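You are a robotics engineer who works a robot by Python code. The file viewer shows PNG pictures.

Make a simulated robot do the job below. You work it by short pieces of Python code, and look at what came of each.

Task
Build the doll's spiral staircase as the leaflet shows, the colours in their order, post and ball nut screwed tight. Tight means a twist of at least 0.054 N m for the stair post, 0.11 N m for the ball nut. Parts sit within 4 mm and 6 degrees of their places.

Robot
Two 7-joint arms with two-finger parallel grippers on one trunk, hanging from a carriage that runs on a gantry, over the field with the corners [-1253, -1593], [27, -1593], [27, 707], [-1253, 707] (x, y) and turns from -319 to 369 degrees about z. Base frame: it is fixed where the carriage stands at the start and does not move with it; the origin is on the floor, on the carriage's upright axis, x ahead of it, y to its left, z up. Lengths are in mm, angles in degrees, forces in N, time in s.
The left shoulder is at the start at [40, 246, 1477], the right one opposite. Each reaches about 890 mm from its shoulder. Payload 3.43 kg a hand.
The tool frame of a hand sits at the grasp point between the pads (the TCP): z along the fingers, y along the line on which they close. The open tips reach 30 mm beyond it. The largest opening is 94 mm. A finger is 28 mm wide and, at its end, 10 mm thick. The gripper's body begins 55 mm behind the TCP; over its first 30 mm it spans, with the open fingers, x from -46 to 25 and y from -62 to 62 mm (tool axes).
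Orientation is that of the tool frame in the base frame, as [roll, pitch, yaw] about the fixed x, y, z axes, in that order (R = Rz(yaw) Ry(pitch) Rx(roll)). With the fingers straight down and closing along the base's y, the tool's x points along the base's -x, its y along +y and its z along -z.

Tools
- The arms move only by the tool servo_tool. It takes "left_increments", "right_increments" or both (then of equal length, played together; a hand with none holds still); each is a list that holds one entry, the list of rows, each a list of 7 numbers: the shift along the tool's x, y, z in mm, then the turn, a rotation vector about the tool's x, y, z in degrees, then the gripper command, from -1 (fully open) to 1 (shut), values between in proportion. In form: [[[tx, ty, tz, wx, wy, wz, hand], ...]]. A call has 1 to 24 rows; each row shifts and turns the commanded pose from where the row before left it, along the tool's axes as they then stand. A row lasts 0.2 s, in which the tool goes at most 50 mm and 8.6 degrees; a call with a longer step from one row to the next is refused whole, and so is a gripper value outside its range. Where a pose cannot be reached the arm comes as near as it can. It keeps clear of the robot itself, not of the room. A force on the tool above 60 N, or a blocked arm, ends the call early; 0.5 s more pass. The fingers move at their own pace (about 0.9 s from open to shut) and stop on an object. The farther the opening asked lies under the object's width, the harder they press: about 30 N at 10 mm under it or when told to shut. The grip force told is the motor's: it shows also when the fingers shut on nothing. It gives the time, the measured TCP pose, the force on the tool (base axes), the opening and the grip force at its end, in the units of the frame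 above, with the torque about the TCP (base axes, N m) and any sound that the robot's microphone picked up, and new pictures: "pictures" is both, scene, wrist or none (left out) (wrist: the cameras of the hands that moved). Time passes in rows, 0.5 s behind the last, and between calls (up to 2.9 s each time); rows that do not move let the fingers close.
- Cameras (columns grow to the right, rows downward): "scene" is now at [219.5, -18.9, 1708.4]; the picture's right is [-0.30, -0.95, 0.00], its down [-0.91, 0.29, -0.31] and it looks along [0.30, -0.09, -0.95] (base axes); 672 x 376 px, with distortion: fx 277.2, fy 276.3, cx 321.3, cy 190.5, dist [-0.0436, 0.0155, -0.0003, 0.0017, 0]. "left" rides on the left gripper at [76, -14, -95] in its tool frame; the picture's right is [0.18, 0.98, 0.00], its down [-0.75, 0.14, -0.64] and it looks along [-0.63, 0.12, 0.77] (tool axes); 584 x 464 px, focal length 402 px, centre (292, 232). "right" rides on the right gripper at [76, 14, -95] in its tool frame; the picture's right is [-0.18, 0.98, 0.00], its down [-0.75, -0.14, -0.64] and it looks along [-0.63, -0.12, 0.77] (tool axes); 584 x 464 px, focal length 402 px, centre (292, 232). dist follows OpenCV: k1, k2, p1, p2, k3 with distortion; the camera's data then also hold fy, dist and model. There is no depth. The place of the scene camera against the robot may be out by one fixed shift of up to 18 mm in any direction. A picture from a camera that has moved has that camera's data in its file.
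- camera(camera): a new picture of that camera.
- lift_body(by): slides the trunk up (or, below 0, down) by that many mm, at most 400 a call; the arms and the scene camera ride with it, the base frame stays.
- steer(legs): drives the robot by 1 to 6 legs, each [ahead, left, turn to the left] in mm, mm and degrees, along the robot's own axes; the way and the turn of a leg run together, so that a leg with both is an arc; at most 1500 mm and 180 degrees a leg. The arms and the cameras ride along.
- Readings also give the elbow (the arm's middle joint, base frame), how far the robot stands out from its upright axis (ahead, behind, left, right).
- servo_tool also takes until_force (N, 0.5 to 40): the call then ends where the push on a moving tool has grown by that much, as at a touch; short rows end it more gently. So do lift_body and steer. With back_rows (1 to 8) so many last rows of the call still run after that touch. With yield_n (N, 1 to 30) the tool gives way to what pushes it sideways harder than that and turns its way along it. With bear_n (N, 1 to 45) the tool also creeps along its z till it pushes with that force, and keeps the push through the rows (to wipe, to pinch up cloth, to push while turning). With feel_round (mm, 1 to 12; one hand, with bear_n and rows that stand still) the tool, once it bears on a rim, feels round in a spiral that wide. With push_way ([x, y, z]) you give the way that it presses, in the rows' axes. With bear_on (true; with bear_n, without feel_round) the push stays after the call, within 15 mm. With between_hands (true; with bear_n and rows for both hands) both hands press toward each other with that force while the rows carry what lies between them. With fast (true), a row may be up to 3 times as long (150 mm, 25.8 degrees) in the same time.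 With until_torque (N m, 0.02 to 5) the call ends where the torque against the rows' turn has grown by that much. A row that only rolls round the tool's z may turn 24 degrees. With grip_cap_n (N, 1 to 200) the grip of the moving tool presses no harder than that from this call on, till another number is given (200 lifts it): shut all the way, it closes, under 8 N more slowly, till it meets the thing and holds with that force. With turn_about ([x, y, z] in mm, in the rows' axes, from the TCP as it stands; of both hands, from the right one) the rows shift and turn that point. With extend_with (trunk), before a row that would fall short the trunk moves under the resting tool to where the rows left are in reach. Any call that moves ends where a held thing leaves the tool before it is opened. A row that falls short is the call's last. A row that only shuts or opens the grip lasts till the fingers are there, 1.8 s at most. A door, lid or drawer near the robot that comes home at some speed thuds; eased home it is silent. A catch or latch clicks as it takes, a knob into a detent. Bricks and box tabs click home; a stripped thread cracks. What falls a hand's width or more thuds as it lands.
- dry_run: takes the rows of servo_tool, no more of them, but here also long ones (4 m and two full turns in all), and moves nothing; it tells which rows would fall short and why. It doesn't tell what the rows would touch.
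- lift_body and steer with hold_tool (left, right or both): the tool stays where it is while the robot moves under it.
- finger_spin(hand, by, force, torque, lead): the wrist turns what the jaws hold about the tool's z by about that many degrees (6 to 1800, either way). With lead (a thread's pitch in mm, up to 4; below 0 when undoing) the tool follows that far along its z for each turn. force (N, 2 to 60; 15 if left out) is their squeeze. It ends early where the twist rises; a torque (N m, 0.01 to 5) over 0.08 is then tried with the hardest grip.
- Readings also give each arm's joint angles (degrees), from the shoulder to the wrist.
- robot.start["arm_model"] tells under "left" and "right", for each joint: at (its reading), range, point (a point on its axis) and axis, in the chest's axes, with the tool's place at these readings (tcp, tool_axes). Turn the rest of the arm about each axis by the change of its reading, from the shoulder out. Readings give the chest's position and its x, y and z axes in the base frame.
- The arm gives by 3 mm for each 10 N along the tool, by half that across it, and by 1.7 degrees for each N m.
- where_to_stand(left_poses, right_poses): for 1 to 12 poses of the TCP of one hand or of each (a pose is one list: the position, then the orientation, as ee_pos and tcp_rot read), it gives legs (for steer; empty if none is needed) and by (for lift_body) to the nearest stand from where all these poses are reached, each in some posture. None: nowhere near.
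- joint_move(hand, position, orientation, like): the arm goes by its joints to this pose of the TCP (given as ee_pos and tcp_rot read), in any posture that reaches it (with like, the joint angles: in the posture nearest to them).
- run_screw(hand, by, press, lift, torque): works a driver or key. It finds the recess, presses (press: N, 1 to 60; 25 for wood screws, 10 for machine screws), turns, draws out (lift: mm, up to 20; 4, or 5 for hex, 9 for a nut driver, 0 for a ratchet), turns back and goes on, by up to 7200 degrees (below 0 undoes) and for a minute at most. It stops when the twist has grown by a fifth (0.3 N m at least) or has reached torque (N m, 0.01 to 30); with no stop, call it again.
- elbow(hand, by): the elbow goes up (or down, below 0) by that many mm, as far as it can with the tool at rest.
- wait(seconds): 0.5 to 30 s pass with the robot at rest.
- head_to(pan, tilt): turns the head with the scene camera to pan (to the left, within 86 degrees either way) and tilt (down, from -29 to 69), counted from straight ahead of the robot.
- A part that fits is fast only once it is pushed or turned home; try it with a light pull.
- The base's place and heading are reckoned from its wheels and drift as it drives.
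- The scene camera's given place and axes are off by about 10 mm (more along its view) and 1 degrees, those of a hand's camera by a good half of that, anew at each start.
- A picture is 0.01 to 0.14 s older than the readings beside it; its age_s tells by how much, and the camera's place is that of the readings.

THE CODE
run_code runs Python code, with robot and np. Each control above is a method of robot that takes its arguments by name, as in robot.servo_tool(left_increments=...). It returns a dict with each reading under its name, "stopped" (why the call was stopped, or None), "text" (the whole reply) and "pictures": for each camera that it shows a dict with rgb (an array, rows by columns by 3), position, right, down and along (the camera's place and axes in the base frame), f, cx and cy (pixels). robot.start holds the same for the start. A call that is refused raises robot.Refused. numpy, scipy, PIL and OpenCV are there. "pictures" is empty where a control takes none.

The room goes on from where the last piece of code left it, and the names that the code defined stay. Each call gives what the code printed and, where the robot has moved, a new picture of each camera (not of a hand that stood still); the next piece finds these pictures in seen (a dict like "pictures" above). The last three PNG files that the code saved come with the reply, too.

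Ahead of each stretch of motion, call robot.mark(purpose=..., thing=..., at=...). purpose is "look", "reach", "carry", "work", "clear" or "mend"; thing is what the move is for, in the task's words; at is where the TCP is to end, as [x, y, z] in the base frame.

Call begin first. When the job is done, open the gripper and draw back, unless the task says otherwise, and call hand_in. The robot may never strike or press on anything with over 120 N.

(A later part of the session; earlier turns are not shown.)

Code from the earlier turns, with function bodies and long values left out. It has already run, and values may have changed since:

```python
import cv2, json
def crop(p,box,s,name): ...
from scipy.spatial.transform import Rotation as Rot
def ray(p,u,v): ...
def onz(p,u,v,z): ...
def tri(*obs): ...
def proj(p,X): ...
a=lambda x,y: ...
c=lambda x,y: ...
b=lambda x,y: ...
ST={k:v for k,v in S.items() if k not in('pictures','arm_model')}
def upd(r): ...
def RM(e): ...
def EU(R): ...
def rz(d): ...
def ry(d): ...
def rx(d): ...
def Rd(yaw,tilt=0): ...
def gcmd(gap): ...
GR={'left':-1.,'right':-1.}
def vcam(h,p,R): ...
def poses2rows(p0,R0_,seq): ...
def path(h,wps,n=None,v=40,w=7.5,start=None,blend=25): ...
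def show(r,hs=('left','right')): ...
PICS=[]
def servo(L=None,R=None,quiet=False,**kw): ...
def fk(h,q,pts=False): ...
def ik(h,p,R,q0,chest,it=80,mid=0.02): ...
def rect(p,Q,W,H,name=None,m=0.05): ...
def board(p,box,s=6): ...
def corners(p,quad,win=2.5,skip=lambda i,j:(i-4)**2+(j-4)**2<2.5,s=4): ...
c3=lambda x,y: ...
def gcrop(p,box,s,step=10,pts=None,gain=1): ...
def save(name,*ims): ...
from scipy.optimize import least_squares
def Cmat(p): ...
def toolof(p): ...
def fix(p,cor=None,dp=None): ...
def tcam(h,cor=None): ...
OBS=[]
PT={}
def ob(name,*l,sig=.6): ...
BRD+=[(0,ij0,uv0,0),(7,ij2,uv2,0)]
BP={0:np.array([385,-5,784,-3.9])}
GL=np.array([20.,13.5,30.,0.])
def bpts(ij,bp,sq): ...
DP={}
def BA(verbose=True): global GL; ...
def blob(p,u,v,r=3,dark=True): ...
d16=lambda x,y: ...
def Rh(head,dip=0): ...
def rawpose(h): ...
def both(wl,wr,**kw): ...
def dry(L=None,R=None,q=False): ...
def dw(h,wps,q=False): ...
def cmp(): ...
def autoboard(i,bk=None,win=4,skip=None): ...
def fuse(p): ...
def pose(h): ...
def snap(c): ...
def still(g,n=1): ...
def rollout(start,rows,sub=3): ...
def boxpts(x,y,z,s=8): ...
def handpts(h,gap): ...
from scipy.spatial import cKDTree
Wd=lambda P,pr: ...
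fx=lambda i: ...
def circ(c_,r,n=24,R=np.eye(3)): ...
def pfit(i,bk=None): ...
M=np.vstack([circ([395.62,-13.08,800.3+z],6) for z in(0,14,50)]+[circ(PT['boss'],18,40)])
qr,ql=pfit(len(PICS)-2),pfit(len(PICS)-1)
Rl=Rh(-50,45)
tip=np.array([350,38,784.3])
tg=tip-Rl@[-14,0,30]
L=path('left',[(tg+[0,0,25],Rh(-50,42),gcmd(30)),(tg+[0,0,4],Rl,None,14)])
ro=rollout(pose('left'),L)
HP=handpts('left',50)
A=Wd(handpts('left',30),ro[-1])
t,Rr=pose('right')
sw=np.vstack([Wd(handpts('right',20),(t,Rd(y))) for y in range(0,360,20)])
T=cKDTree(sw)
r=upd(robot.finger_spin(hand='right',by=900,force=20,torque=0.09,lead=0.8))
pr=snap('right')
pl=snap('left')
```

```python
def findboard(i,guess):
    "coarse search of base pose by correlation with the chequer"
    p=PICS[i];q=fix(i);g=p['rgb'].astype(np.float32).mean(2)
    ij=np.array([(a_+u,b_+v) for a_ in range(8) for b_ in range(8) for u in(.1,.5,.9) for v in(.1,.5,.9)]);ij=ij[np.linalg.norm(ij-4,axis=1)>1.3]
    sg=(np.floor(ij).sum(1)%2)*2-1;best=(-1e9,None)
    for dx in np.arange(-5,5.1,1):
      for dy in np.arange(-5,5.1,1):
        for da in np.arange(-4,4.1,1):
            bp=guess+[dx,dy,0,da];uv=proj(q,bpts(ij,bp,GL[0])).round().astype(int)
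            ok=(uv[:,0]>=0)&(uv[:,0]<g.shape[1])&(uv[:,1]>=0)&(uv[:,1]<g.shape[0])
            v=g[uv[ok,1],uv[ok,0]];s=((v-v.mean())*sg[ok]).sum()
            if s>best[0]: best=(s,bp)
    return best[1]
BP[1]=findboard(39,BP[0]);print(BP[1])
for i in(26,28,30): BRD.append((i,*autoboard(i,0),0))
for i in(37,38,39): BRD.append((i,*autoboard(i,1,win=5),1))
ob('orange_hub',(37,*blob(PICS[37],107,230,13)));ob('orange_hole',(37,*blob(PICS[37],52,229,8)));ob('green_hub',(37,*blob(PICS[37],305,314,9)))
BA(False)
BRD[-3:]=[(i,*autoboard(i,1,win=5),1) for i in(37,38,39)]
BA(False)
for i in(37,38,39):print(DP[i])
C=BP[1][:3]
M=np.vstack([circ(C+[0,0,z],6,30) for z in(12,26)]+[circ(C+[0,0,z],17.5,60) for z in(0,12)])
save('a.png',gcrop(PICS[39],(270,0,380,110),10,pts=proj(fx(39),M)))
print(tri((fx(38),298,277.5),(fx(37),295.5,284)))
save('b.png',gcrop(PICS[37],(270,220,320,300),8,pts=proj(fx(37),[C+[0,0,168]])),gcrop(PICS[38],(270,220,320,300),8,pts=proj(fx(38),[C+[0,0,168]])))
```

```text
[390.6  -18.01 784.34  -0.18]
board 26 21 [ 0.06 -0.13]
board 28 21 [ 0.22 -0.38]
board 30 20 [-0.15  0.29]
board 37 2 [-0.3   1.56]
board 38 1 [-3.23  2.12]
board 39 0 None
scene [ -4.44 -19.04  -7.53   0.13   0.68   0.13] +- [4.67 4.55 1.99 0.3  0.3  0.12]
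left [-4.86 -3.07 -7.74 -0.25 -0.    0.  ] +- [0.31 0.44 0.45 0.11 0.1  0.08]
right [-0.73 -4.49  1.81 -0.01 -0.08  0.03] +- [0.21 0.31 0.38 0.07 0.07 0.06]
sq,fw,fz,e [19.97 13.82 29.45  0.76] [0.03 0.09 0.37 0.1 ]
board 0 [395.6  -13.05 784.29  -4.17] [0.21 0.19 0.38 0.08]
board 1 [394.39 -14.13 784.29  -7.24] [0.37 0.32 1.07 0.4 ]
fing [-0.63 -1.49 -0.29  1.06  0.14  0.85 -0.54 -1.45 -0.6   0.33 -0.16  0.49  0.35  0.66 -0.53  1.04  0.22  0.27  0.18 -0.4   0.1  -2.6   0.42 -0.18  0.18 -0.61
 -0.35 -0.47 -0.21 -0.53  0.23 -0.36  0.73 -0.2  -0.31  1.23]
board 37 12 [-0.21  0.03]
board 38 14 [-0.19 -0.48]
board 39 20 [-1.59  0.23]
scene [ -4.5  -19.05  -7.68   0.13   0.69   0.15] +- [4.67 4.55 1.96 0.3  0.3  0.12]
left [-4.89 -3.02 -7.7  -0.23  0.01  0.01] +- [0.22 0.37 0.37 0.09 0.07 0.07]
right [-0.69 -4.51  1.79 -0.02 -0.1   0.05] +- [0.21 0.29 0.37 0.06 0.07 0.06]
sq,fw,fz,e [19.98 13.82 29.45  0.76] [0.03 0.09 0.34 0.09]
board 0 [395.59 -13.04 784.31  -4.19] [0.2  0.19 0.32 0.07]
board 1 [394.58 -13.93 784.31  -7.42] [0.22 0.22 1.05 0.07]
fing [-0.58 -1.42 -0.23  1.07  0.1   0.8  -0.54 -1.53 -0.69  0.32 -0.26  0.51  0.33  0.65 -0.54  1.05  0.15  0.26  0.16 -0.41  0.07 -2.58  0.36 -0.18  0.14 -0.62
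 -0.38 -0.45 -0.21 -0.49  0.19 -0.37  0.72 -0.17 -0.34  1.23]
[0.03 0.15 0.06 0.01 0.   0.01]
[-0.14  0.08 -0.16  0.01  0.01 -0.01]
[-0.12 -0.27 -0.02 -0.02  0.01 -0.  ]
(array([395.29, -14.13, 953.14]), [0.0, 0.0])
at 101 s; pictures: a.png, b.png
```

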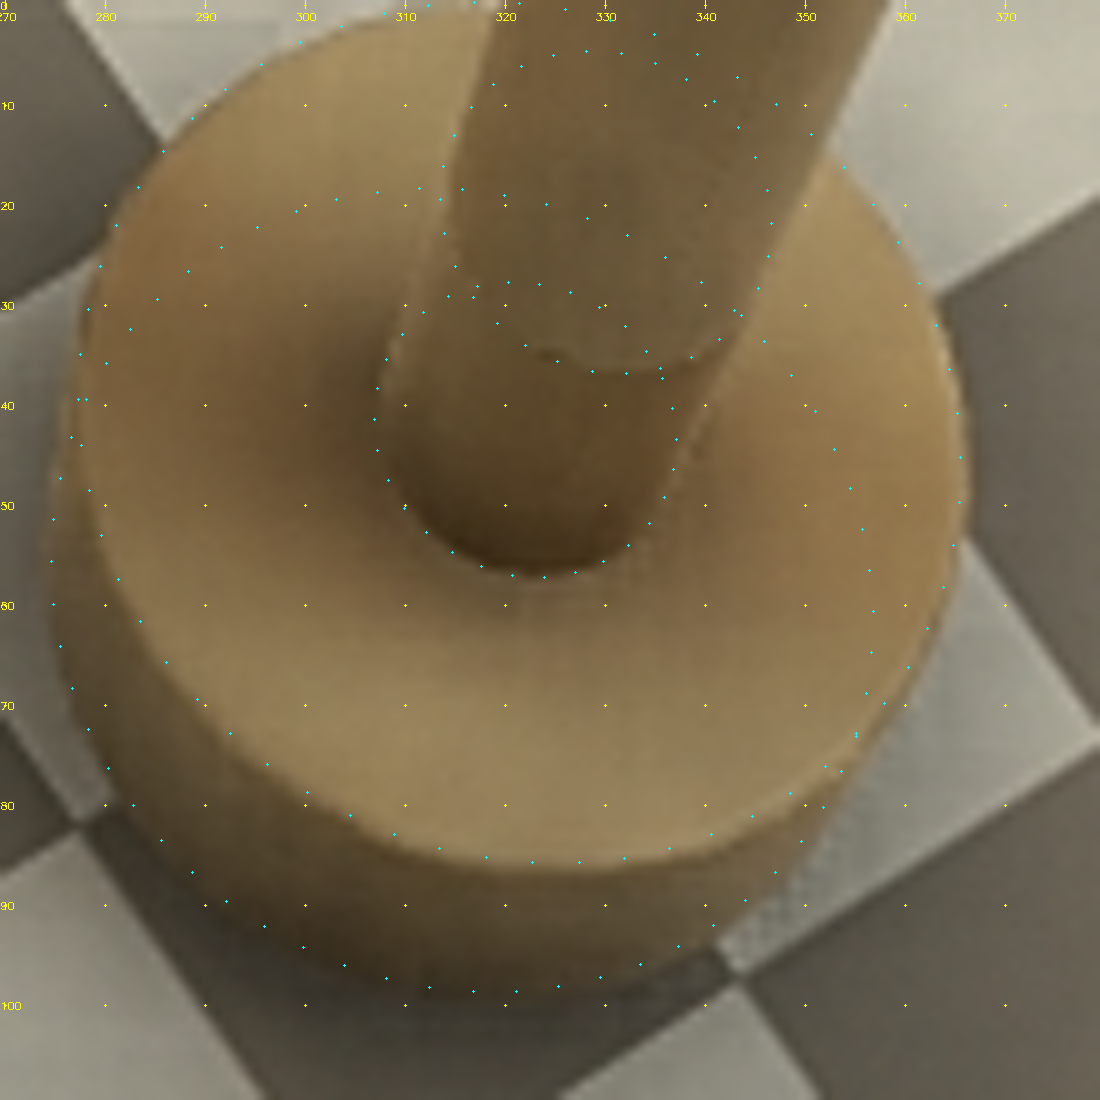

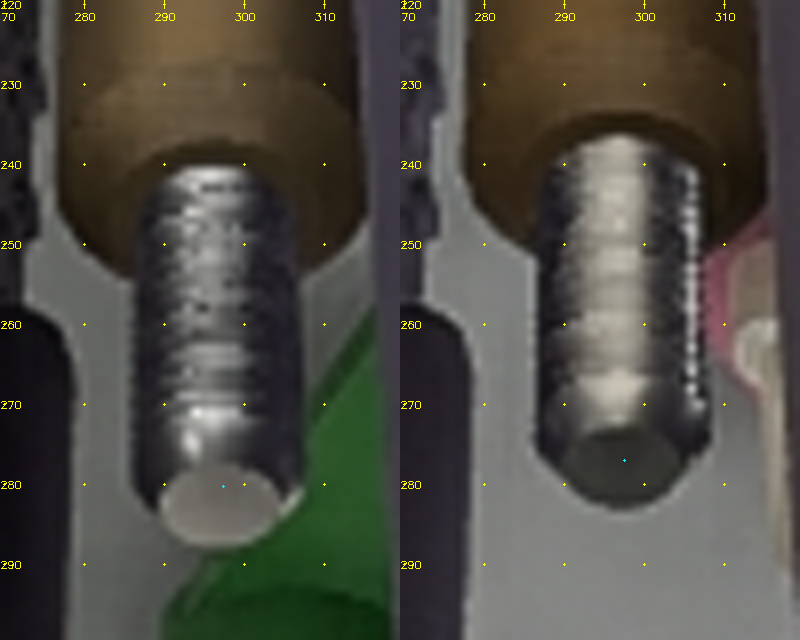

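```python
ZM=768.3
STEP={}
for n in('red','orange','yellow','green','teal','blue','purple','pink'):
    def at(nm,z):
        os_=[o for o in OBS if o[0]==nm];w=np.array([(PICS[o[1]]['f']/np.linalg.norm(PICS[o[1]]['position']-PT[nm])/o[4])**2 for o in os_])
        return (np.array([onz(fx(o[1]),o[2],o[3],z) for o in os_])*w[:,None]).sum(0)/w.sum()
    h_,o_=at(n+'_hub',ZM+18),at(n+'_hole',ZM+6);d=o_-h_;an=np.degrees(np.arctan2(d[1],d[0]))
    STEP[n]=(np.r_[h_[:2],ZM],rz(an));print(n,h_,PT[n+'_hub'][2].round(1),round(np.hypot(*d[:2]),1),round(an,1),'peg',h_[:2]+rz(an+40)[:2,0]*52)
def topview(q,pr,z,ext=(-25,75,-30,70),s=7):
    X,Y=np.meshgrid(np.arange(ext[0],ext[1],1/s),np.arange(ext[3],ext[2],-1/s))
    uv=proj(q,Wd(np.c_[X.ravel(),Y.ravel(),np.full(X.size,z)],pr)).astype(np.float32).reshape(*X.shape,2)
    im=cv2.remap(q['rgb'],uv[...,0],uv[...,1],cv2.INTER_CUBIC)
    for x in range(-20,71,10):
        for y in range(-20,61,10): cv2.circle(im,(int((x-ext[0])*s),int((ext[3]-y)*s)),1,(0,255,255),-1)
    return im
save('a.png',topview(fx(37),STEP['orange'],6),topview(fx(4),STEP['orange'],6))
save('b.png',topview(fx(37),STEP['orange'],18),topview(fx(4),STEP['orange'],18))
save('c.png',topview(fx(15),STEP['red'],6),topview(fx(15),STEP['red'],18))
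```

```text
red [312.41 155.29 786.3 ] 786.7 51.9 173.3 peg [268.95 126.73]
orange [568.87 -83.08 786.3 ] 785.7 52.6 -51.8 peg [619.78 -93.7 ]
yellow [  83.83 -133.47  786.3 ] 786.9 52.2 69.8 peg [ 66.19 -84.55]
green [586.19 103.95 786.3 ] 787.2 51.4 148.1 peg [534.71  96.62]
teal [ 40.73 182.68 786.3 ] 783.1 49.6 5.2 peg [ 77.35 219.61]
blue [208.69  98.11 786.3 ] 786.0 51.8 155.5 peg [158.58  84.19]
purple [161.7  207.73 786.3 ] 785.8 51.9 19.4 peg [188.16 252.5 ]
pink [194.88 -46.35 786.3 ] 786.5 52.1 -8.7 peg [239.32 -19.36]
at 101 s; pictures: a.png, b.png, c.png
```

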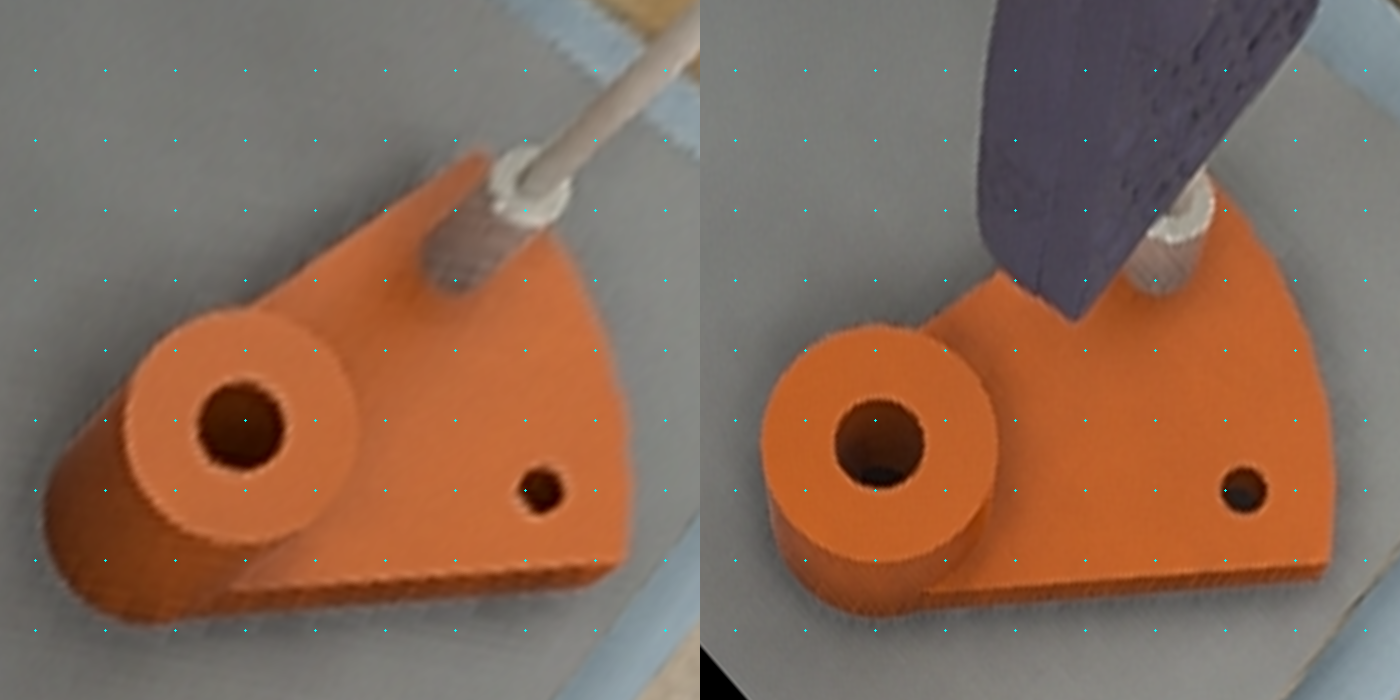

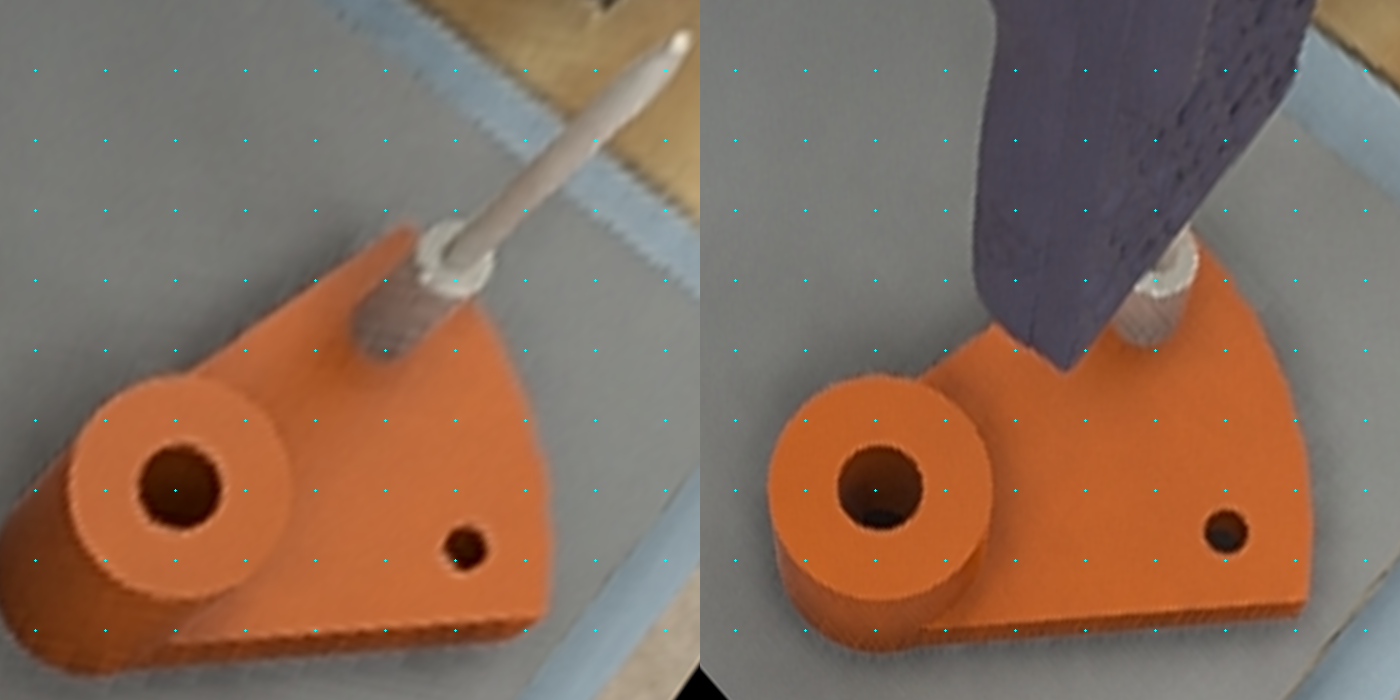

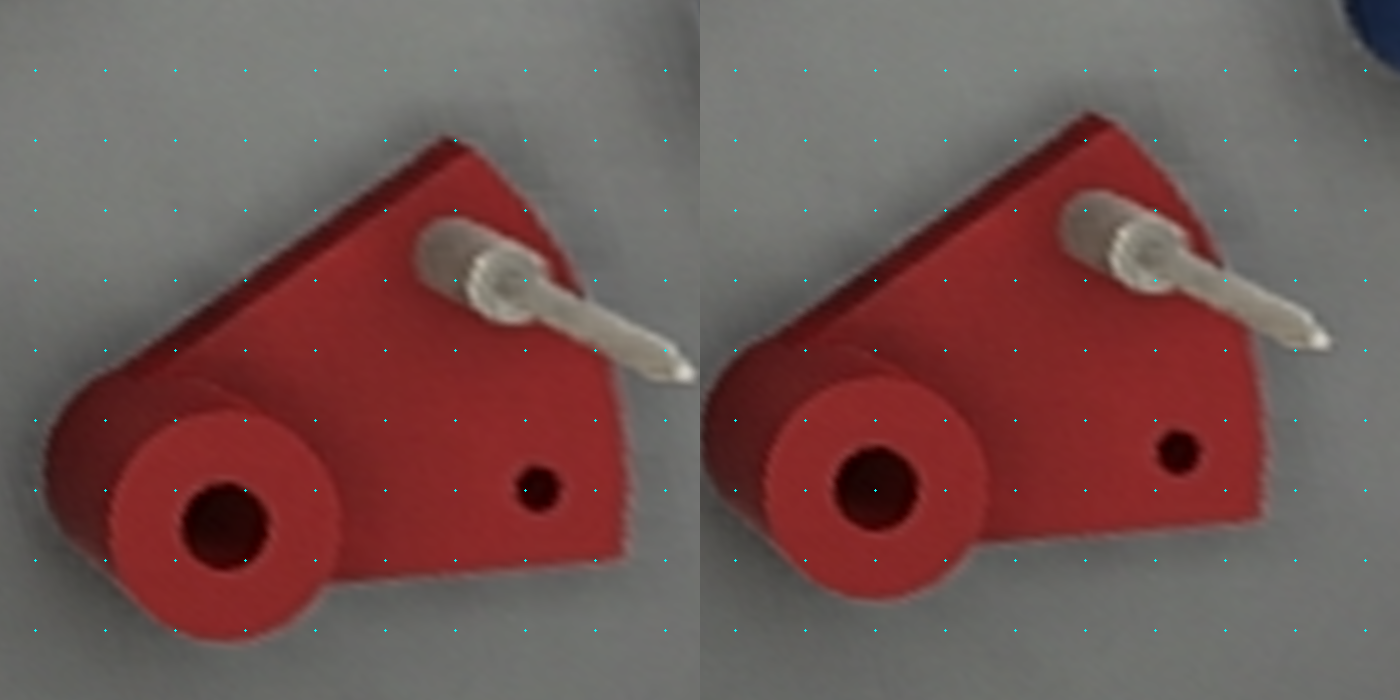

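```python
PEG=np.r_[rz(40)[:2,0]*52,0]
ZG=6+1.5+29.5
def grasp_pose(pr,phi):
    an=np.degrees(np.arctan2(pr[1][1,0],pr[1][0,0]));return Wd(PEG+[0,0,ZG],pr),an+40+phi
def final_pose(k):
    bp=BP[max(BP)];return np.r_[bp[:2],bp[2]+12+18*k],rz(bp[3]-40+40*k)
up=lambda p,z:np.array([p[0],p[1],z],float)
g,y=grasp_pose(STEP['red'],25);f,yf=grasp_pose(final_pose(0),25);print(g,y,f,yf)
tl,Rl=pose('left');tr,Rr=pose('right')
wl=[(tl+[-3,4,35],Rh(-50,50),gcmd(26)),([300,95,872],Rd(170,-12)),(up(g,865),Rd(y))]
dw('left',wl+[(g,Rd(y)),(up(g,860),Rd(y)),([350,90,1000],Rd(y+70)),(up(f,1000),Rd(yf)),(f,Rd(yf))])
g2,y2=grasp_pose(STEP['orange'],35);f2,yf2=grasp_pose(final_pose(1),35);print(g2,y2,f2,yf2)
wr=[(up(tr,1000),Rd(165),gcmd(26)),([470,-45,1000],Rd(130)),(up(g2,865),Rd(y2))]
dw('right',wr+[(g2,Rd(y2)),(up(g2,860),Rd(y2)),([500,-30,1000],Rd(50)),(up(f2,1000),Rd(yf2))])
L,R=both(wl,wr,w=8);print(len(L));dry(L,R)
```

```text
[268.95 126.73 805.3 ] 238.31942222290778 [446.15 -20.64 833.31] 17.579915881786647
left hand would fall short: row 7, 8 (row 7: the arm would meet the other arm; short by 121.0 mm and 57.0 degrees; the last pose is in reach with the trunk moved by -450.0 mm; with extend_with the robot looks for a place from which the rows are in reach)
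[619.78 -93.7  805.3 ] 23.20729258570504 [438.4   14.08 851.31] 67.57991588178665
right hand would fall short: row 4 (row 4: joint 3 at its end (1 is at the shoulder); short by 11.0 mm and 0.0 degrees; another posture of the arm reaches the last pose; with extend_with the robot looks for a place from which the rows are in reach)
22
every row is in reach
at 101 s; pictures: scene
```

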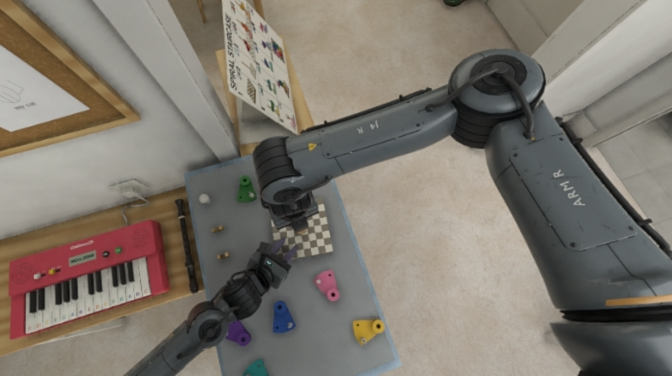

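```python
def statics(skip=()):
    P=[]
    for n,pr in STEP.items():
        if n in skip: continue
        P.append(Wd(STEPPTS,pr))
    bp=BP[max(BP)];P.append(np.vstack([circ(bp[:3]+[0,0,z],6 if z<156 else 3,8) for z in range(12,169,4)]))
    P.append(np.linspace(0,44,12)[:,None]*[0,0,1]+bp[:3]+rz(bp[3]-40)[:,0]*52)
    P.append(bpts(np.array([(i,j) for i in np.arange(0,8.1,.4) for j in np.arange(0,8.1,.4)]),bp,20))
    if 'ball' not in skip: P.append(np.vstack([circ(PT['ball']+[0,0,z],np.sqrt(14.1**2-z*z),12) for z in range(-14,15,4)]))
    P+= [boxpts((381,391),(198,232),(768,786),4),boxpts((462,472),(198,232),(768,786),4)]
    return np.vstack(P)
tre=np.array([np.r_[(1-s)*np.array([0,0])+s*rz(an)[:2,0]*65,z] for an in np.linspace(-8.6,48.6,16) for s in np.linspace(.25,1,12) for z in(0,6)])
edg=np.vstack([np.linspace([1.4,-15.3,z],[64.3,-9.7,z],16) for z in(0,6)]);edg2=(edg*[1,-1,1])@rz(40).T
STEPPTS=np.vstack([tre,edg,edg2]+[circ([0,0,z],16) for z in(0,6,12,18)]+[circ(PEG+[0,0,z],5.3 if z<=18 else 2.5,8) for z in range(6,51,4)])
def clear(h,rows,gap,skip=(),extra=None,start=None):
    T=cKDTree(statics(skip));HP=handpts(h,gap) if extra is None else extra
    ro=rollout(start or pose(h),rows);d=[T.query(Wd(HP,x))[0].min() for x in ro[1:]]
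    return [int(min(d[3*k:3*k+3])) for k in range(len(rows))]
print(clear('left',L,28),clear('right',R,24))
robot.mark(purpose='reach',thing='red step',at=g.tolist())
if dry(L,R) and min(clear('left',L,28)[3:])>8 and min(clear('right',R,24))>3:
    servo(L,R);snap('left');snap('right')
```

```text
[4, 21, 35, 37, 39, 42, 46, 48, 39, 33, 28, 23, 20, 18, 18, 18, 18, 18, 17, 17, 18, 19] [5, 5, 8, 17, 20, 27, 41, 53, 63, 71, 80, 79, 81, 88, 93, 79, 65, 52, 41, 31, 22, 19]
every row is in reach
t 106.5 stopped: None
  left ('ee_pos', [266.8, 125.5, 861.3]) ('tcp_rot', [-179.5, -0.1, 57.9]) ('wrist_force', [0.9, 0.1, -0.3]) ('ft_torque', [-0.01, -0.02, 0.03]) ('finger_gap', 26.5) ('grip_force', 0.0) ('joint angles', [-23.7, -8.6, -6.8, 123.5, -45.5, -105.5, -74.5])
  right ('ee_pos', [619.3, -93.4, 863.5]) ('tcp_rot', [179.9, 0.0, -156.4]) ('wrist_force', [-0.1, -0.2, 0.5]) ('ft_torque', [-0.03, 0.01, 0.0]) ('finger_gap', 26.2) ('grip_force', 0.0) ('joint angles', [73.9, -10.3, -119.5, 15.0, -66.4, 20.2, 100.3])
  chest [0.7, -0.5, 1328.8] {"left joints allow a turn about the tool's z of": [10.0, -50.0], "right joints allow a turn about the tool's z of": [70.0, -300.0]}
pic 40 left [267.64 126.58 860.73] [-179.46   -0.11   58.03]
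pic 41 right [620.14 -93.91 863.72] [ 179.96    0.01 -156.5 ]
at 107 s; pictures: scene, right, left
```

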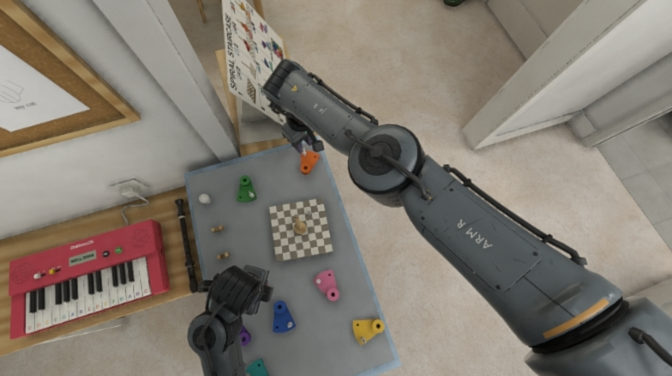

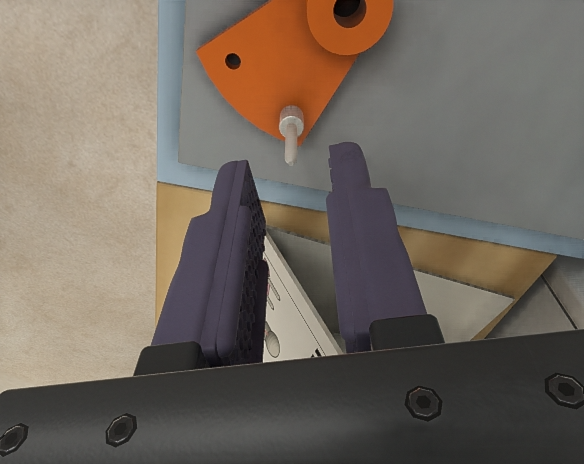

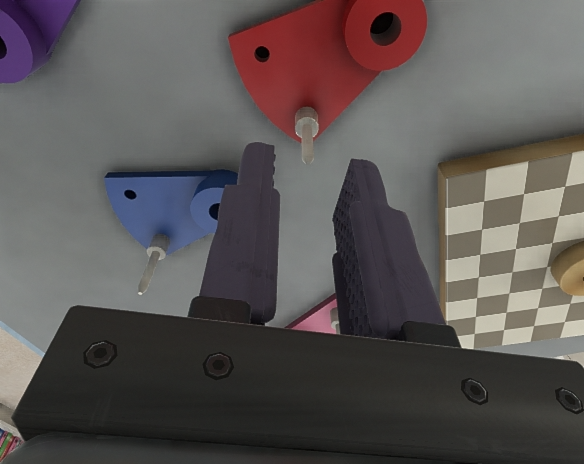

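```python
from scipy.ndimage import map_coordinates
def edgemodel():
    P=[];N=[];G_=[]
    def cir(c_,r,n,g,sg=1):
        q=circ([0,0,0],1,n);P.extend(np.array(c_)+r*q);N.extend(sg*q);G_.extend([g]*n)
    cir([0,0,18],6.25,28,0,-1);cir([0,0,18],16,40,1);cir([52,0,6],3.2,20,2,-1)
    for an in np.linspace(-7,47,28):
        u=rz(an)[:,0];P.append(u*65+[0,0,6]);N.append(u);G_.append(3)
    a0,a1=np.array([12,-13.9,6]),np.array([62,-10.0,6]);n=np.cross(a1-a0,[0,0,1]);n=n/np.linalg.norm(n)
    for x in np.linspace(a0,a1,18):
        P.append(x);N.append(n);G_.append(4);P.append(rz(40)@(x*[1,-1,1]));N.append(rz(40)@(n*[1,-1,1]));G_.append(5)
    return np.array(P),np.array(N),np.array(G_)
EP,EN,EG=edgemodel()
def fingermask(h,gap):
    m=np.zeros((464,584),np.uint8);q=tcam(h);g=gap/2
    for s in(1,-1):
        for b_ in(boxpts((-14.5,14.5),(s*(g-.3),s*(g+12)),(-50,30.3),100),boxpts((-14.5,14.5),(s*(g-2.5),s*(g+17)),(-50,10),100)):
            cv2.fillConvexPoly(m,cv2.convexHull(proj(q,b_).astype(np.int32)),1)
    cv2.fillConvexPoly(m,np.array([[0,290],[584,350],[584,464],[0,464]] if h=='left' else [[0,380],[584,320],[584,464],[0,464]]),1)
    return cv2.dilate(m,np.ones((5,5),np.uint8))
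def applyd(pr,d):
    c_=PEG+[0,0,12];R=pr[1]@Rot.from_rotvec(d[3:],degrees=True).as_matrix()
    return pr[0]+pr[1]@(c_+d[:3])-R@c_,R
def fitstep(q,img,pr,sig,mask=None,ranges=(3.5,2,1.2,.8),v=True):
    im=cv2.GaussianBlur(img.astype(np.float32),(0,0),.6);d=np.zeros(6);H,W=im.shape[:2]
    for rg in ranges:
        cur=applyd(pr,d);ts=np.arange(-rg,rg+.01,.1)
        X=EP[:,None]+ts[None,:,None]*EN[:,None];uv=proj(q,Wd(X.reshape(-1,3),cur)).reshape(len(EP),len(ts),2)
        ok=((uv[...,0]>1)&(uv[...,0]<W-2)&(uv[...,1]>1)&(uv[...,1]<H-2)).all(1)
        m=np.zeros((H,W),np.uint8) if mask is None else mask.copy()
        for b_ in(np.vstack([circ(PEG+[0,0,z],6.5) for z in(6,18)]),np.vstack([circ(PEG+[0,0,z],3.5) for z in(18,50)])): cv2.fillConvexPoly(m,cv2.convexHull(proj(q,Wd(b_,cur)).astype(np.int32)),1)
        mh=m.copy();cv2.fillConvexPoly(mh,cv2.convexHull(proj(q,Wd(np.vstack([circ([0,0,z],17.5) for z in(6,18)]),cur)).astype(np.int32)),1)
        ui=np.clip(uv[...,0].round().astype(int),0,W-1);vi=np.clip(uv[...,1].round().astype(int),0,H-1)
        ok&=np.where(EG<2,m[vi,ui].max(1),mh[vi,ui].max(1))==0
        col=np.stack([map_coordinates(im[...,k],[uv[...,1],uv[...,0]],order=3,mode='nearest') for k in range(3)],-1)
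        ref=np.median(col[ok][:,:3].reshape(-1,3),0)
        D=np.sqrt(np.linalg.norm(col-ref,axis=-1)+25);gr=np.gradient(D,axis=1)*np.exp(-.5*(ts/(1.2*rg))**2)
        k=gr.argmax(1);st=gr.max(1);ok&=(k>0)&(k<len(ts)-1);ok&=st>.3*np.median(st[ok])
        obs=uv[np.arange(len(EP)),k];tg=proj(q,Wd(EP+.1*np.cross(EN,[0,0,1]),cur))-proj(q,Wd(EP,cur));tg/=np.linalg.norm(tg,axis=1)[:,None];nn=tg@[[0,1],[-1,0]]
        f=lambda x:np.r_[((proj(q,Wd(EP+x[6]*EN,applyd(pr,x[:6])))-obs)*nn).sum(1)[ok]/.7,x[:6]/sig,x[6]/.15]
        s=least_squares(f,np.r_[d,0],loss='cauchy',f_scale=max(1,rg*1.2));d=s.x[:6]
    res=f(s.x)[:ok.sum()]*.7
    if v: print('fit d',d,'n',np.bincount(EG[ok],minlength=6),'med %.2f'%np.median(np.abs(res)),'off',np.array([np.median(ts[k][ok&(EG==g)]) if (ok&(EG==g)).any() else 9 for g in range(6)]))
    return applyd(pr,d)
OV=np.vstack([EP,circ(PEG+[0,0,18],5.3,16),circ(PEG+[0,0,6],5.3,16),[PEG+[0,0,50]]])
FLAT=np.array([4,4,.01,.01,.01,4])
def fit_table(n,i):
    p=PICS[i];q=fix(i);pr=fitstep(q,p['rgb'],STEP[n],FLAT,fingermask(p['cam'],p['gap']));STEP[n]=pr
    uv=proj(q,Wd(OV,pr));lo=np.clip(uv.min(0)-15,0,None);hi=np.minimum(uv.max(0)+15,[584,464])
    return gcrop(p,(*lo,*hi),4,20,pts=uv)
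save('a.png',fit_table('red',40),fit_table('orange',41));save('b.png',fit_table('blue',40))
g,y=grasp_pose(STEP['red'],25);f,yf=grasp_pose(final_pose(0),25);print(g,y,f,yf)
dw('left',[(g,Rd(y)),(up(g,860),Rd(y)),([350,90,1000],Rd(y+70)),(up(f,1000),Rd(yf)),(f,Rd(yf))])
```

```text
fit d [-0.03 -0.61 -0.    0.    0.   -0.39] n [28 28 20 26 13 13] med 0.41 off [ 0.1  -0.1  -0.15 -0.2   0.2   0.4 ]
fit d [ 1.71  0.03 -0.    0.    0.   -0.23] n [17 22 20 24 12 15] med 0.47 off [-0.1  0.1 -0.2 -0.2  0.3  0.4]
fit d [ 0.21 -0.72  0.    0.    0.   -0.16] n [ 0 10 20 16 17  0] med 0.24 off [ 9.   -0.15 -0.2  -0.1   0.1   9.  ]
[269.05 127.33 805.3 ] 237.93410052669455 [446.15 -20.64 833.31] 17.579915881786647
left hand would fall short: row 3, 4, 5 (row 3: joint 6 at its end (1 is at the shoulder); short by 89.0 mm and 37.0 degrees; another posture of the arm reaches the last pose; with extend_with the robot looks for a place from which the rows are in reach)
at 107 s; pictures: scene, a.png, b.png
```

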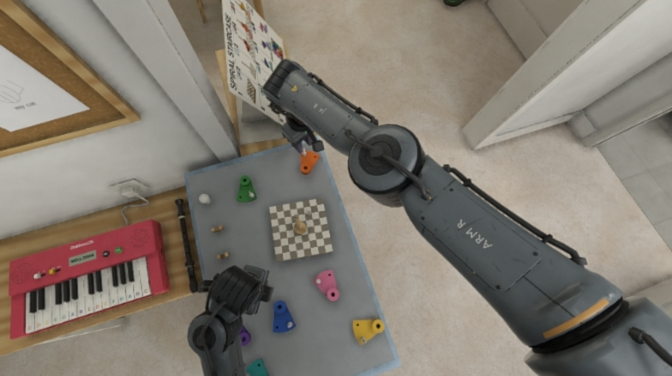

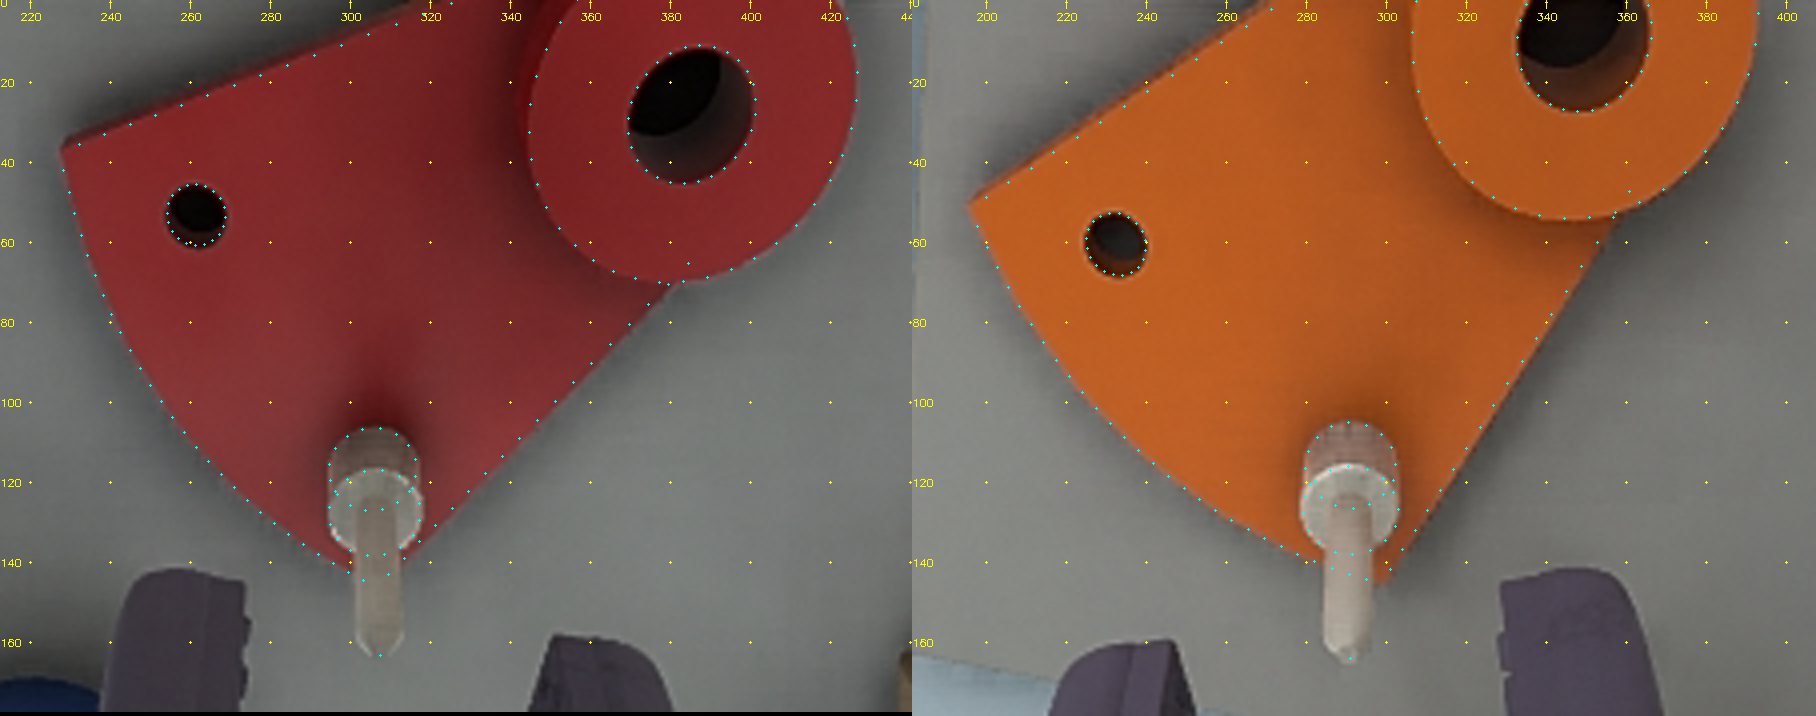

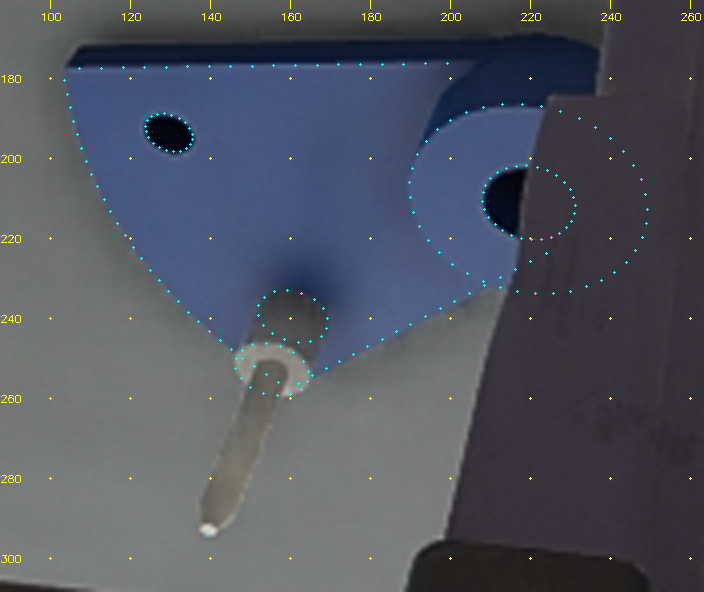

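```python
EP[EG>=4]+=.33*EN[EG>=4];EP[EG==3]-=.17*EN[EG==3];EP[EG==2]-=.15*EN[EG==2]
ch=np.array(ST['chest position']);q=np.array(ST['left_joint angles']);t,Rl=pose('left');print(ST['left_elbow'])
def swivel(h,q,t,R,ch,n=40,sg=1):
    out=[];last=None
    for k in range(n):
        P_,RR,O,A=fk(h,q,True);J=np.vstack([np.cross(A,P_-O).T,200*A.T]);nv=np.linalg.svd(J)[2][-1]
        if last is None: nv*=sg*np.sign((fk(h,q+nv,True)[2][3]-O[3])[1])
        else: nv*=np.sign(nv@last)
        last=nv;q,e=ik(h,t,R,q+8*nv,ch,12,0);out.append((q,e,fk(h,q,True)[2][3]+ch))
    return out
def simik(h,q,start,wps,ch):
    out=[]
    for w in wps:
        for p_,R_ in rollout(start,poses2rows(*start,[(np.array(w[0],float),w[1],0)]),12)[1:]: q,e=ik(h,p_,R_,q,ch,6,0)
        start=(np.array(w[0],float),w[1]);out.append((q.round(),round(float(e),1)))
    return out
sw=swivel('left',q,t,Rl,ch)
for k,(q_,e,el) in enumerate(sw):
    if k%4==3:
        print(q_.round(),round(e,1),el.round())
        print('     ',*simik('left',q_,(t,Rl),[([350,90,1000],Rd(y+70)),(up(f,1000),Rd(yf)),(f,Rd(yf))],ch))
```

```text
[-66.6, 192.6, 1012.9]
[ -23.    3.  -18.  125.  -20. -103.  -85.] 0.0 [ -64.  253. 1005.]
      (array([   2.,   -1.,  -26.,  127.,   -1., -115.,  -25.]), 68.2) (array([  22.,   -9.,  -36.,   98.,   11., -115.,   45.]), 32.7) (array([ 14.,  -8., -35.,  81.,  10., -97.,  43.]), 0.0)
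[ -19.   13.  -29.  125.    6. -103.  -97.] 0.0 [ -42.  305. 1004.]
      (array([   6.,    6.,  -33.,  127.,   13., -115.,  -29.]), 69.7) (array([  23.,   -8.,  -38.,   98.,   14., -115.,   43.]), 33.5) (array([ 14.,  -8., -35.,  81.,  13., -97.,  41.]), 0.0)
[ -12.   21.  -41.  124.   31. -104. -107.] 0.0 [  -4.  346. 1007.]
      (array([  11.,   11.,  -40.,  126.,   24., -115.,  -33.]), 73.7) (array([  23.,   -8.,  -39.,   98.,   17., -115.,   42.]), 34.4) (array([ 14.,  -8., -36.,  80.,  15., -97.,  40.]), 0.0)
[  -2.   27.  -55.  123.   55. -107. -117.] 0.0 [  49.  376. 1015.]
      (array([  15.,   15.,  -45.,  126.,   33., -115.,  -35.]), 78.3) (array([  24.,   -7.,  -40.,   98.,   18., -115.,   41.]), 35.1) (array([ 14.,  -8., -36.,  80.,  16., -97.,  39.]), 0.0)
[  12.   31.  -72.  121.   77. -111. -125.] 0.0 [ 111.  394. 1031.]
      (array([  17.,   17.,  -48.,  126.,   38., -115.,  -36.]), 82.0) (array([  24.,   -7.,  -40.,   98.,   20., -115.,   40.]), 35.6) (array([ 14.,  -8., -37.,  80.,  17., -97.,  38.]), 0.0)
[  17.   32.  -78.  120.   84. -113. -126.] 0.2 [ 136.  397. 1040.]
      (array([  18.,   18.,  -49.,  126.,   39., -115.,  -37.]), 82.9) (array([  24.,   -7.,  -40.,   98.,   20., -115.,   40.]), 35.7) (array([ 14.,  -8., -37.,  80.,  17., -97.,  38.]), 0.0)
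[  17.   32.  -78.  120.   84. -113. -126.] 0.2 [ 136.  397. 1040.]
      (array([  18.,   18.,  -49.,  126.,   39., -115.,  -37.]), 82.9) (array([  24.,   -7.,  -40.,   98.,   20., -115.,   40.]), 35.7) (array([ 14.,  -8., -37.,  80.,  17., -97.,  38.]), 0.0)
[  17.   32.  -78.  120.   84. -113. -126.] 0.2 [ 136.  397. 1040.]
      (array([  18.,   18.,  -49.,  126.,   39., -115.,  -37.]), 82.9) (array([  24.,   -7.,  -40.,   98.,   20., -115.,   40.]), 35.7) (array([ 14.,  -8., -37.,  80.,  17., -97.,  38.]), 0.0)
[  17.   32.  -78.  120.   84. -113. -126.] 0.2 [ 136.  397. 1040.]
      (array([  18.,   18.,  -49.,  126.,   39., -115.,  -37.]), 82.9) (array([  24.,   -7.,  -40.,   98.,   20., -115.,   40.]), 35.7) (array([ 14.,  -8., -37.,  80.,  17., -97.,  38.]), 0.0)
[  17.   32.  -78.  120.   84. -113. -126.] 0.2 [ 136.  397. 1040.]
      (array([  18.,   18.,  -49.,  126.,   39., -115.,  -37.]), 82.9) (array([  24.,   -7.,  -40.,   98.,   20., -115.,   40.]), 35.7) (array([ 14.,  -8., -37.,  80.,  17., -97.,  38.]), 0.0)
at 107 s; pictures: none, as the robot has not moved
```

```python
for z in(805,820,835):
    dw('left',[(g,Rd(y)),(up(f,z),Rd(yf))])
print(simik('left',q,(t,Rl),[(g,Rd(y)),(up(f,805),Rd(yf))],ch))
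```

```text
every row is in reach
every row is in reach
every row is in reach
[(array([-21.,   0., -10., 115., -46., -95., -66.]), 0.0), (array([ 14.,  -9., -36.,  76.,  17., -92.,  37.]), 0.0)]
at 107 s; pictures: scene
```

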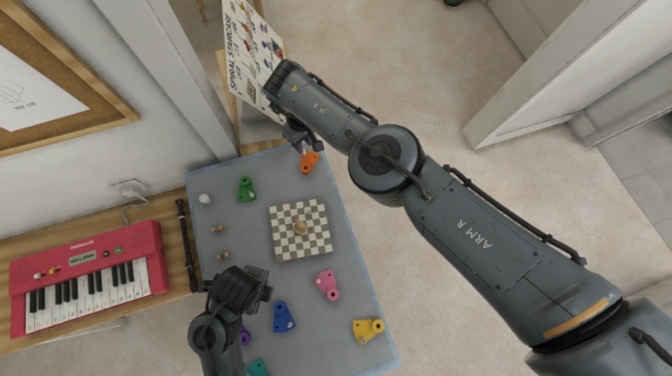

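```python
CMD={h:pose(h) for h in('left','right')}
CMD['left']=(CMD['left'][0],Rot.from_matrix([CMD['left'][1],Rd(238.3)]).mean().as_matrix())
def blend(h,pred,k=.4):
    m=pose(h);dp=m[0]-pred[0];dr=Rot.from_matrix(m[1]@pred[1].T).as_rotvec(degrees=True)
    kp=np.where(np.abs(dp)>2.2,.9,k);kr=k if np.linalg.norm(dr)<1.2 else 1
    CMD[h]=(pred[0]+kp*dp,Rot.from_rotvec(kr*dr,degrees=True).as_matrix()@pred[1])
def servo(L=None,R=None,quiet=False,**kw):
    if L is not None: kw['left_increments']=[L];GR['left']=L[-1][6]
    if R is not None: kw['right_increments']=[R];GR['right']=R[-1][6]
    r=upd(robot.servo_tool(**kw))
    for h,x in(('left',L),('right',R)):
        if x is not None: blend(h,rollout(CMD[h],x,1)[-1],.4 if np.abs(np.array(x)[:,:6]).max()>0 else 0.1)
    if not quiet: show(r,[h for h,x in(('left',L),('right',R)) if x is not None])
    return r
def sv(h,rows,**kw): return servo(**{h[0].upper():rows},**kw)
def dr(h,rows,**kw): return dry(**{h[0].upper():rows},**kw)
def cpath(h,wps,**kw): return path(h,wps,start=CMD[h],**kw)
def both(wl,wr,**kw):
    n=max(len(cpath('left',wl,**kw)),len(cpath('right',wr,**kw)))
    return cpath('left',wl,n=n,**kw),cpath('right',wr,n=n,**kw)
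def lift(by,**kw):
    z0=ST['chest position'][2];r=upd(robot.lift_body(by=float(by),**kw));dz=r['chest position'][2]-z0
    for h in CMD: blend(h,(CMD[h][0]+[0,0,dz],CMD[h][1]),.2)
    show(r);return r
inv=lambda a_:(-a_[1].T@a_[0],a_[1].T)
mul=lambda a_,b_:(a_[0]+a_[1]@b_[0],a_[1]@b_[1])
HELD={}
def fit_held(h,i,pr=None,sig=(1.5,1.5,.7,.7,.7,3),s=3):
    p=PICS[i];q=tcam(h);pr=fitstep(q,p['rgb'],pr or HELD[h],np.array(sig),fingermask(h,p['gap']));HELD[h]=pr
    print('in tool: hub',pr[0],'collar foot',Wd(PEG+[0,0,6],pr),'axis tilt',np.degrees(pr[1][:2,2]))
    uv=proj(q,Wd(OV,pr));lo=np.clip(uv.min(0)-15,0,None);hi=np.minimum(uv.max(0)+15,[584,464])
    return gcrop(p,(*lo,*hi),s,20,pts=uv)
last=lambda:len(PICS)-1
robot.mark(purpose='reach',thing='red step',at=g.tolist())
L=cpath('left',[(up(g,845),Rd(y)),(g,Rd(y))],v=20)
if dry(L):
    servo(L);p=snap('left');im1=fit_table('red',last())
    rel=mul(inv(p['tcp']),STEP['red']);cf=Wd(PEG+[0,0,6],rel);print('collar foot in tool',cf)
    if np.abs(cf-[0,0,31]).max()<1.6:
        servo(still(1,2));snap('left');save('a.png',im1,fit_held('left',last(),rel))
```

```text
every row is in reach
t 107.7 stopped: None
  left ('ee_pos', [268.4, 128.0, 804.5]) ('tcp_rot', [-179.6, -0.2, 57.9]) ('wrist_force', [0.5, -0.9, 2.0]) ('ft_torque', [0.0, -0.08, -0.02]) ('finger_gap', 26.9) ('grip_force', 0.2) ('joint angles', [-21.2, 0.2, -10.6, 114.3, -46.0, -95.6, -66.0])
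  chest [0.7, -0.6, 1328.9] {"left joints allow a turn about the tool's z of": [90.0, -310.0]}
pic 42 left [268.67 128.13 803.93] [-179.49   -0.17   57.97]
fit d [ 0.23 -0.78 -0.    0.   -0.   -0.01] n [28 38 20 11 12  3] med 0.45 off [ 0.1  -0.15 -0.05 -0.3  -0.    0.2 ]
collar foot in tool [ 0.05  0.48 29.63]
t 108.8 stopped: None
  left ('ee_pos', [268.8, 128.1, 804.5]) ('tcp_rot', [-179.7, -0.2, 58.0]) ('wrist_force', [-0.2, -0.1, 3.5]) ('ft_torque', [0.0, -0.09, -0.01]) ('finger_gap', 9.7) ('grip_force', 30.0) ('joint angles', [-21.2, 0.4, -10.8, 114.4, -46.0, -95.4, -65.8])
  chest [0.8, -0.5, 1328.8] {'left_mean force': [-0.47, -0.5, 3.3], 'right_mean force': [0.1, 0.22, -0.13], "left joints allow a turn about the tool's z of": [90.0, -310.0]}
pic 43 left [269.09 127.86 804.16] [-179.63   -0.23   58.05]
fit d [ 0.77  0.73 -0.71  0.08 -0.72  5.09] n [28 38 20 14 10  4] med 0.18 off [ 0.1 -0.  -0.  -0.   0.1  0.3]
in tool: hub [47.83 17.77 36.85] collar foot [-0.98  0.03 30.33] axis tilt [0.58 0.08]
at 109 s; pictures: scene, left
```

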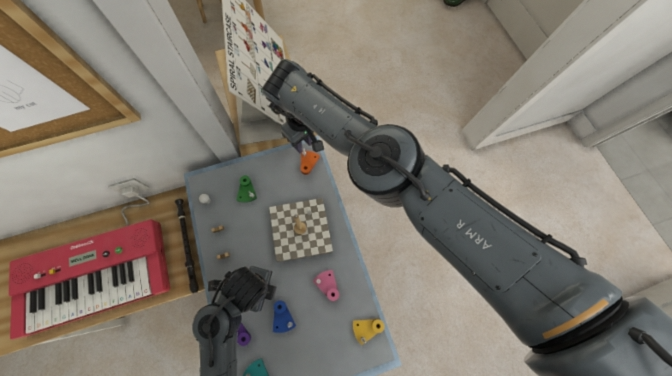

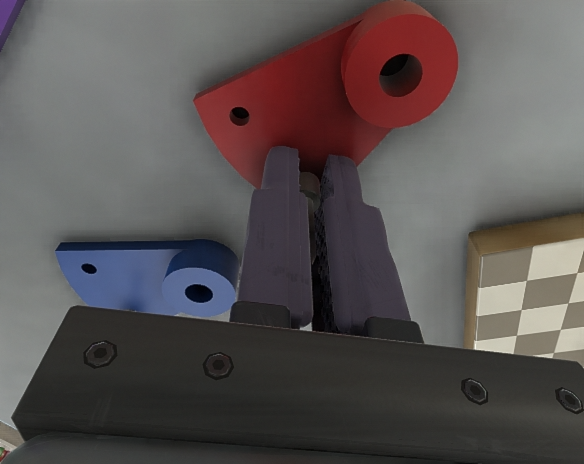

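```python
robot.mark(purpose='carry',thing='red step',at=f.tolist())
lift(180);snap('left');save('a.png',fit_held('left',last(),s=4));print(CMD['left'][0])
def place_tcp(h,k,zb):
    fp=final_pose(k);return mul((up(fp[0],zb),fp[1]),inv(HELD[h]))
tp=place_tcp('left',0,960);print(tp[0],EU(tp[1]))
L=cpath('left',[tp],w=8);dry(L)
print(clear('left',L,10,('red',),Wd(STEPPTS,HELD['left'])))
```

```text
t 111.6 stopped: None
  left ('ee_pos', [269.4, 128.1, 984.3]) ('tcp_rot', [-179.6, -0.2, 58.0]) ('wrist_force', [-0.1, -0.5, 0.2]) ('ft_torque', [-0.02, 0.02, 0.0]) ('finger_gap', 9.6) ('grip_force', 29.8) ('joint angles', [-21.1, -0.1, -10.4, 114.2, -47.2, -95.6, -65.2])
  right ('ee_pos', [620.2, -93.5, 1043.2]) ('tcp_rot', [-180.0, 0.0, -156.6]) ('wrist_force', [-0.4, 0.0, 0.0]) ('ft_torque', [0.02, 0.03, 0.02]) ('finger_gap', 26.2) ('grip_force', 0.0) ('joint angles', [73.9, -10.2, -118.8, 15.0, -66.7, 19.5, 99.9])
  chest [-0.7, -0.5, 1508.7] {}
pic 44 left [268.53 127.41 983.71] [-179.58   -0.14   58.01]
fit d [-0.04 -0.09 -0.2  -0.44  0.18  0.14] n [28 36 19 14 15  4] med 0.22 off [-0.  -0.  -0.  -0.  -0.   0.3]
in tool: hub [48.07 17.63 36.67] collar foot [-0.84  0.01 30.53] axis tilt [0.11 0.14]
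[268.84 127.62 984.41]
[445.4  -20.9  996.53] [ 179.86   -0.11 -167.6 ]
every row is in reach
[163, 152, 137, 122, 108, 95, 82, 70, 59, 48, 35, 22, 8, 3, 4, 5, 5, 9]
at 112 s; pictures: scene, right, left, a.png
```

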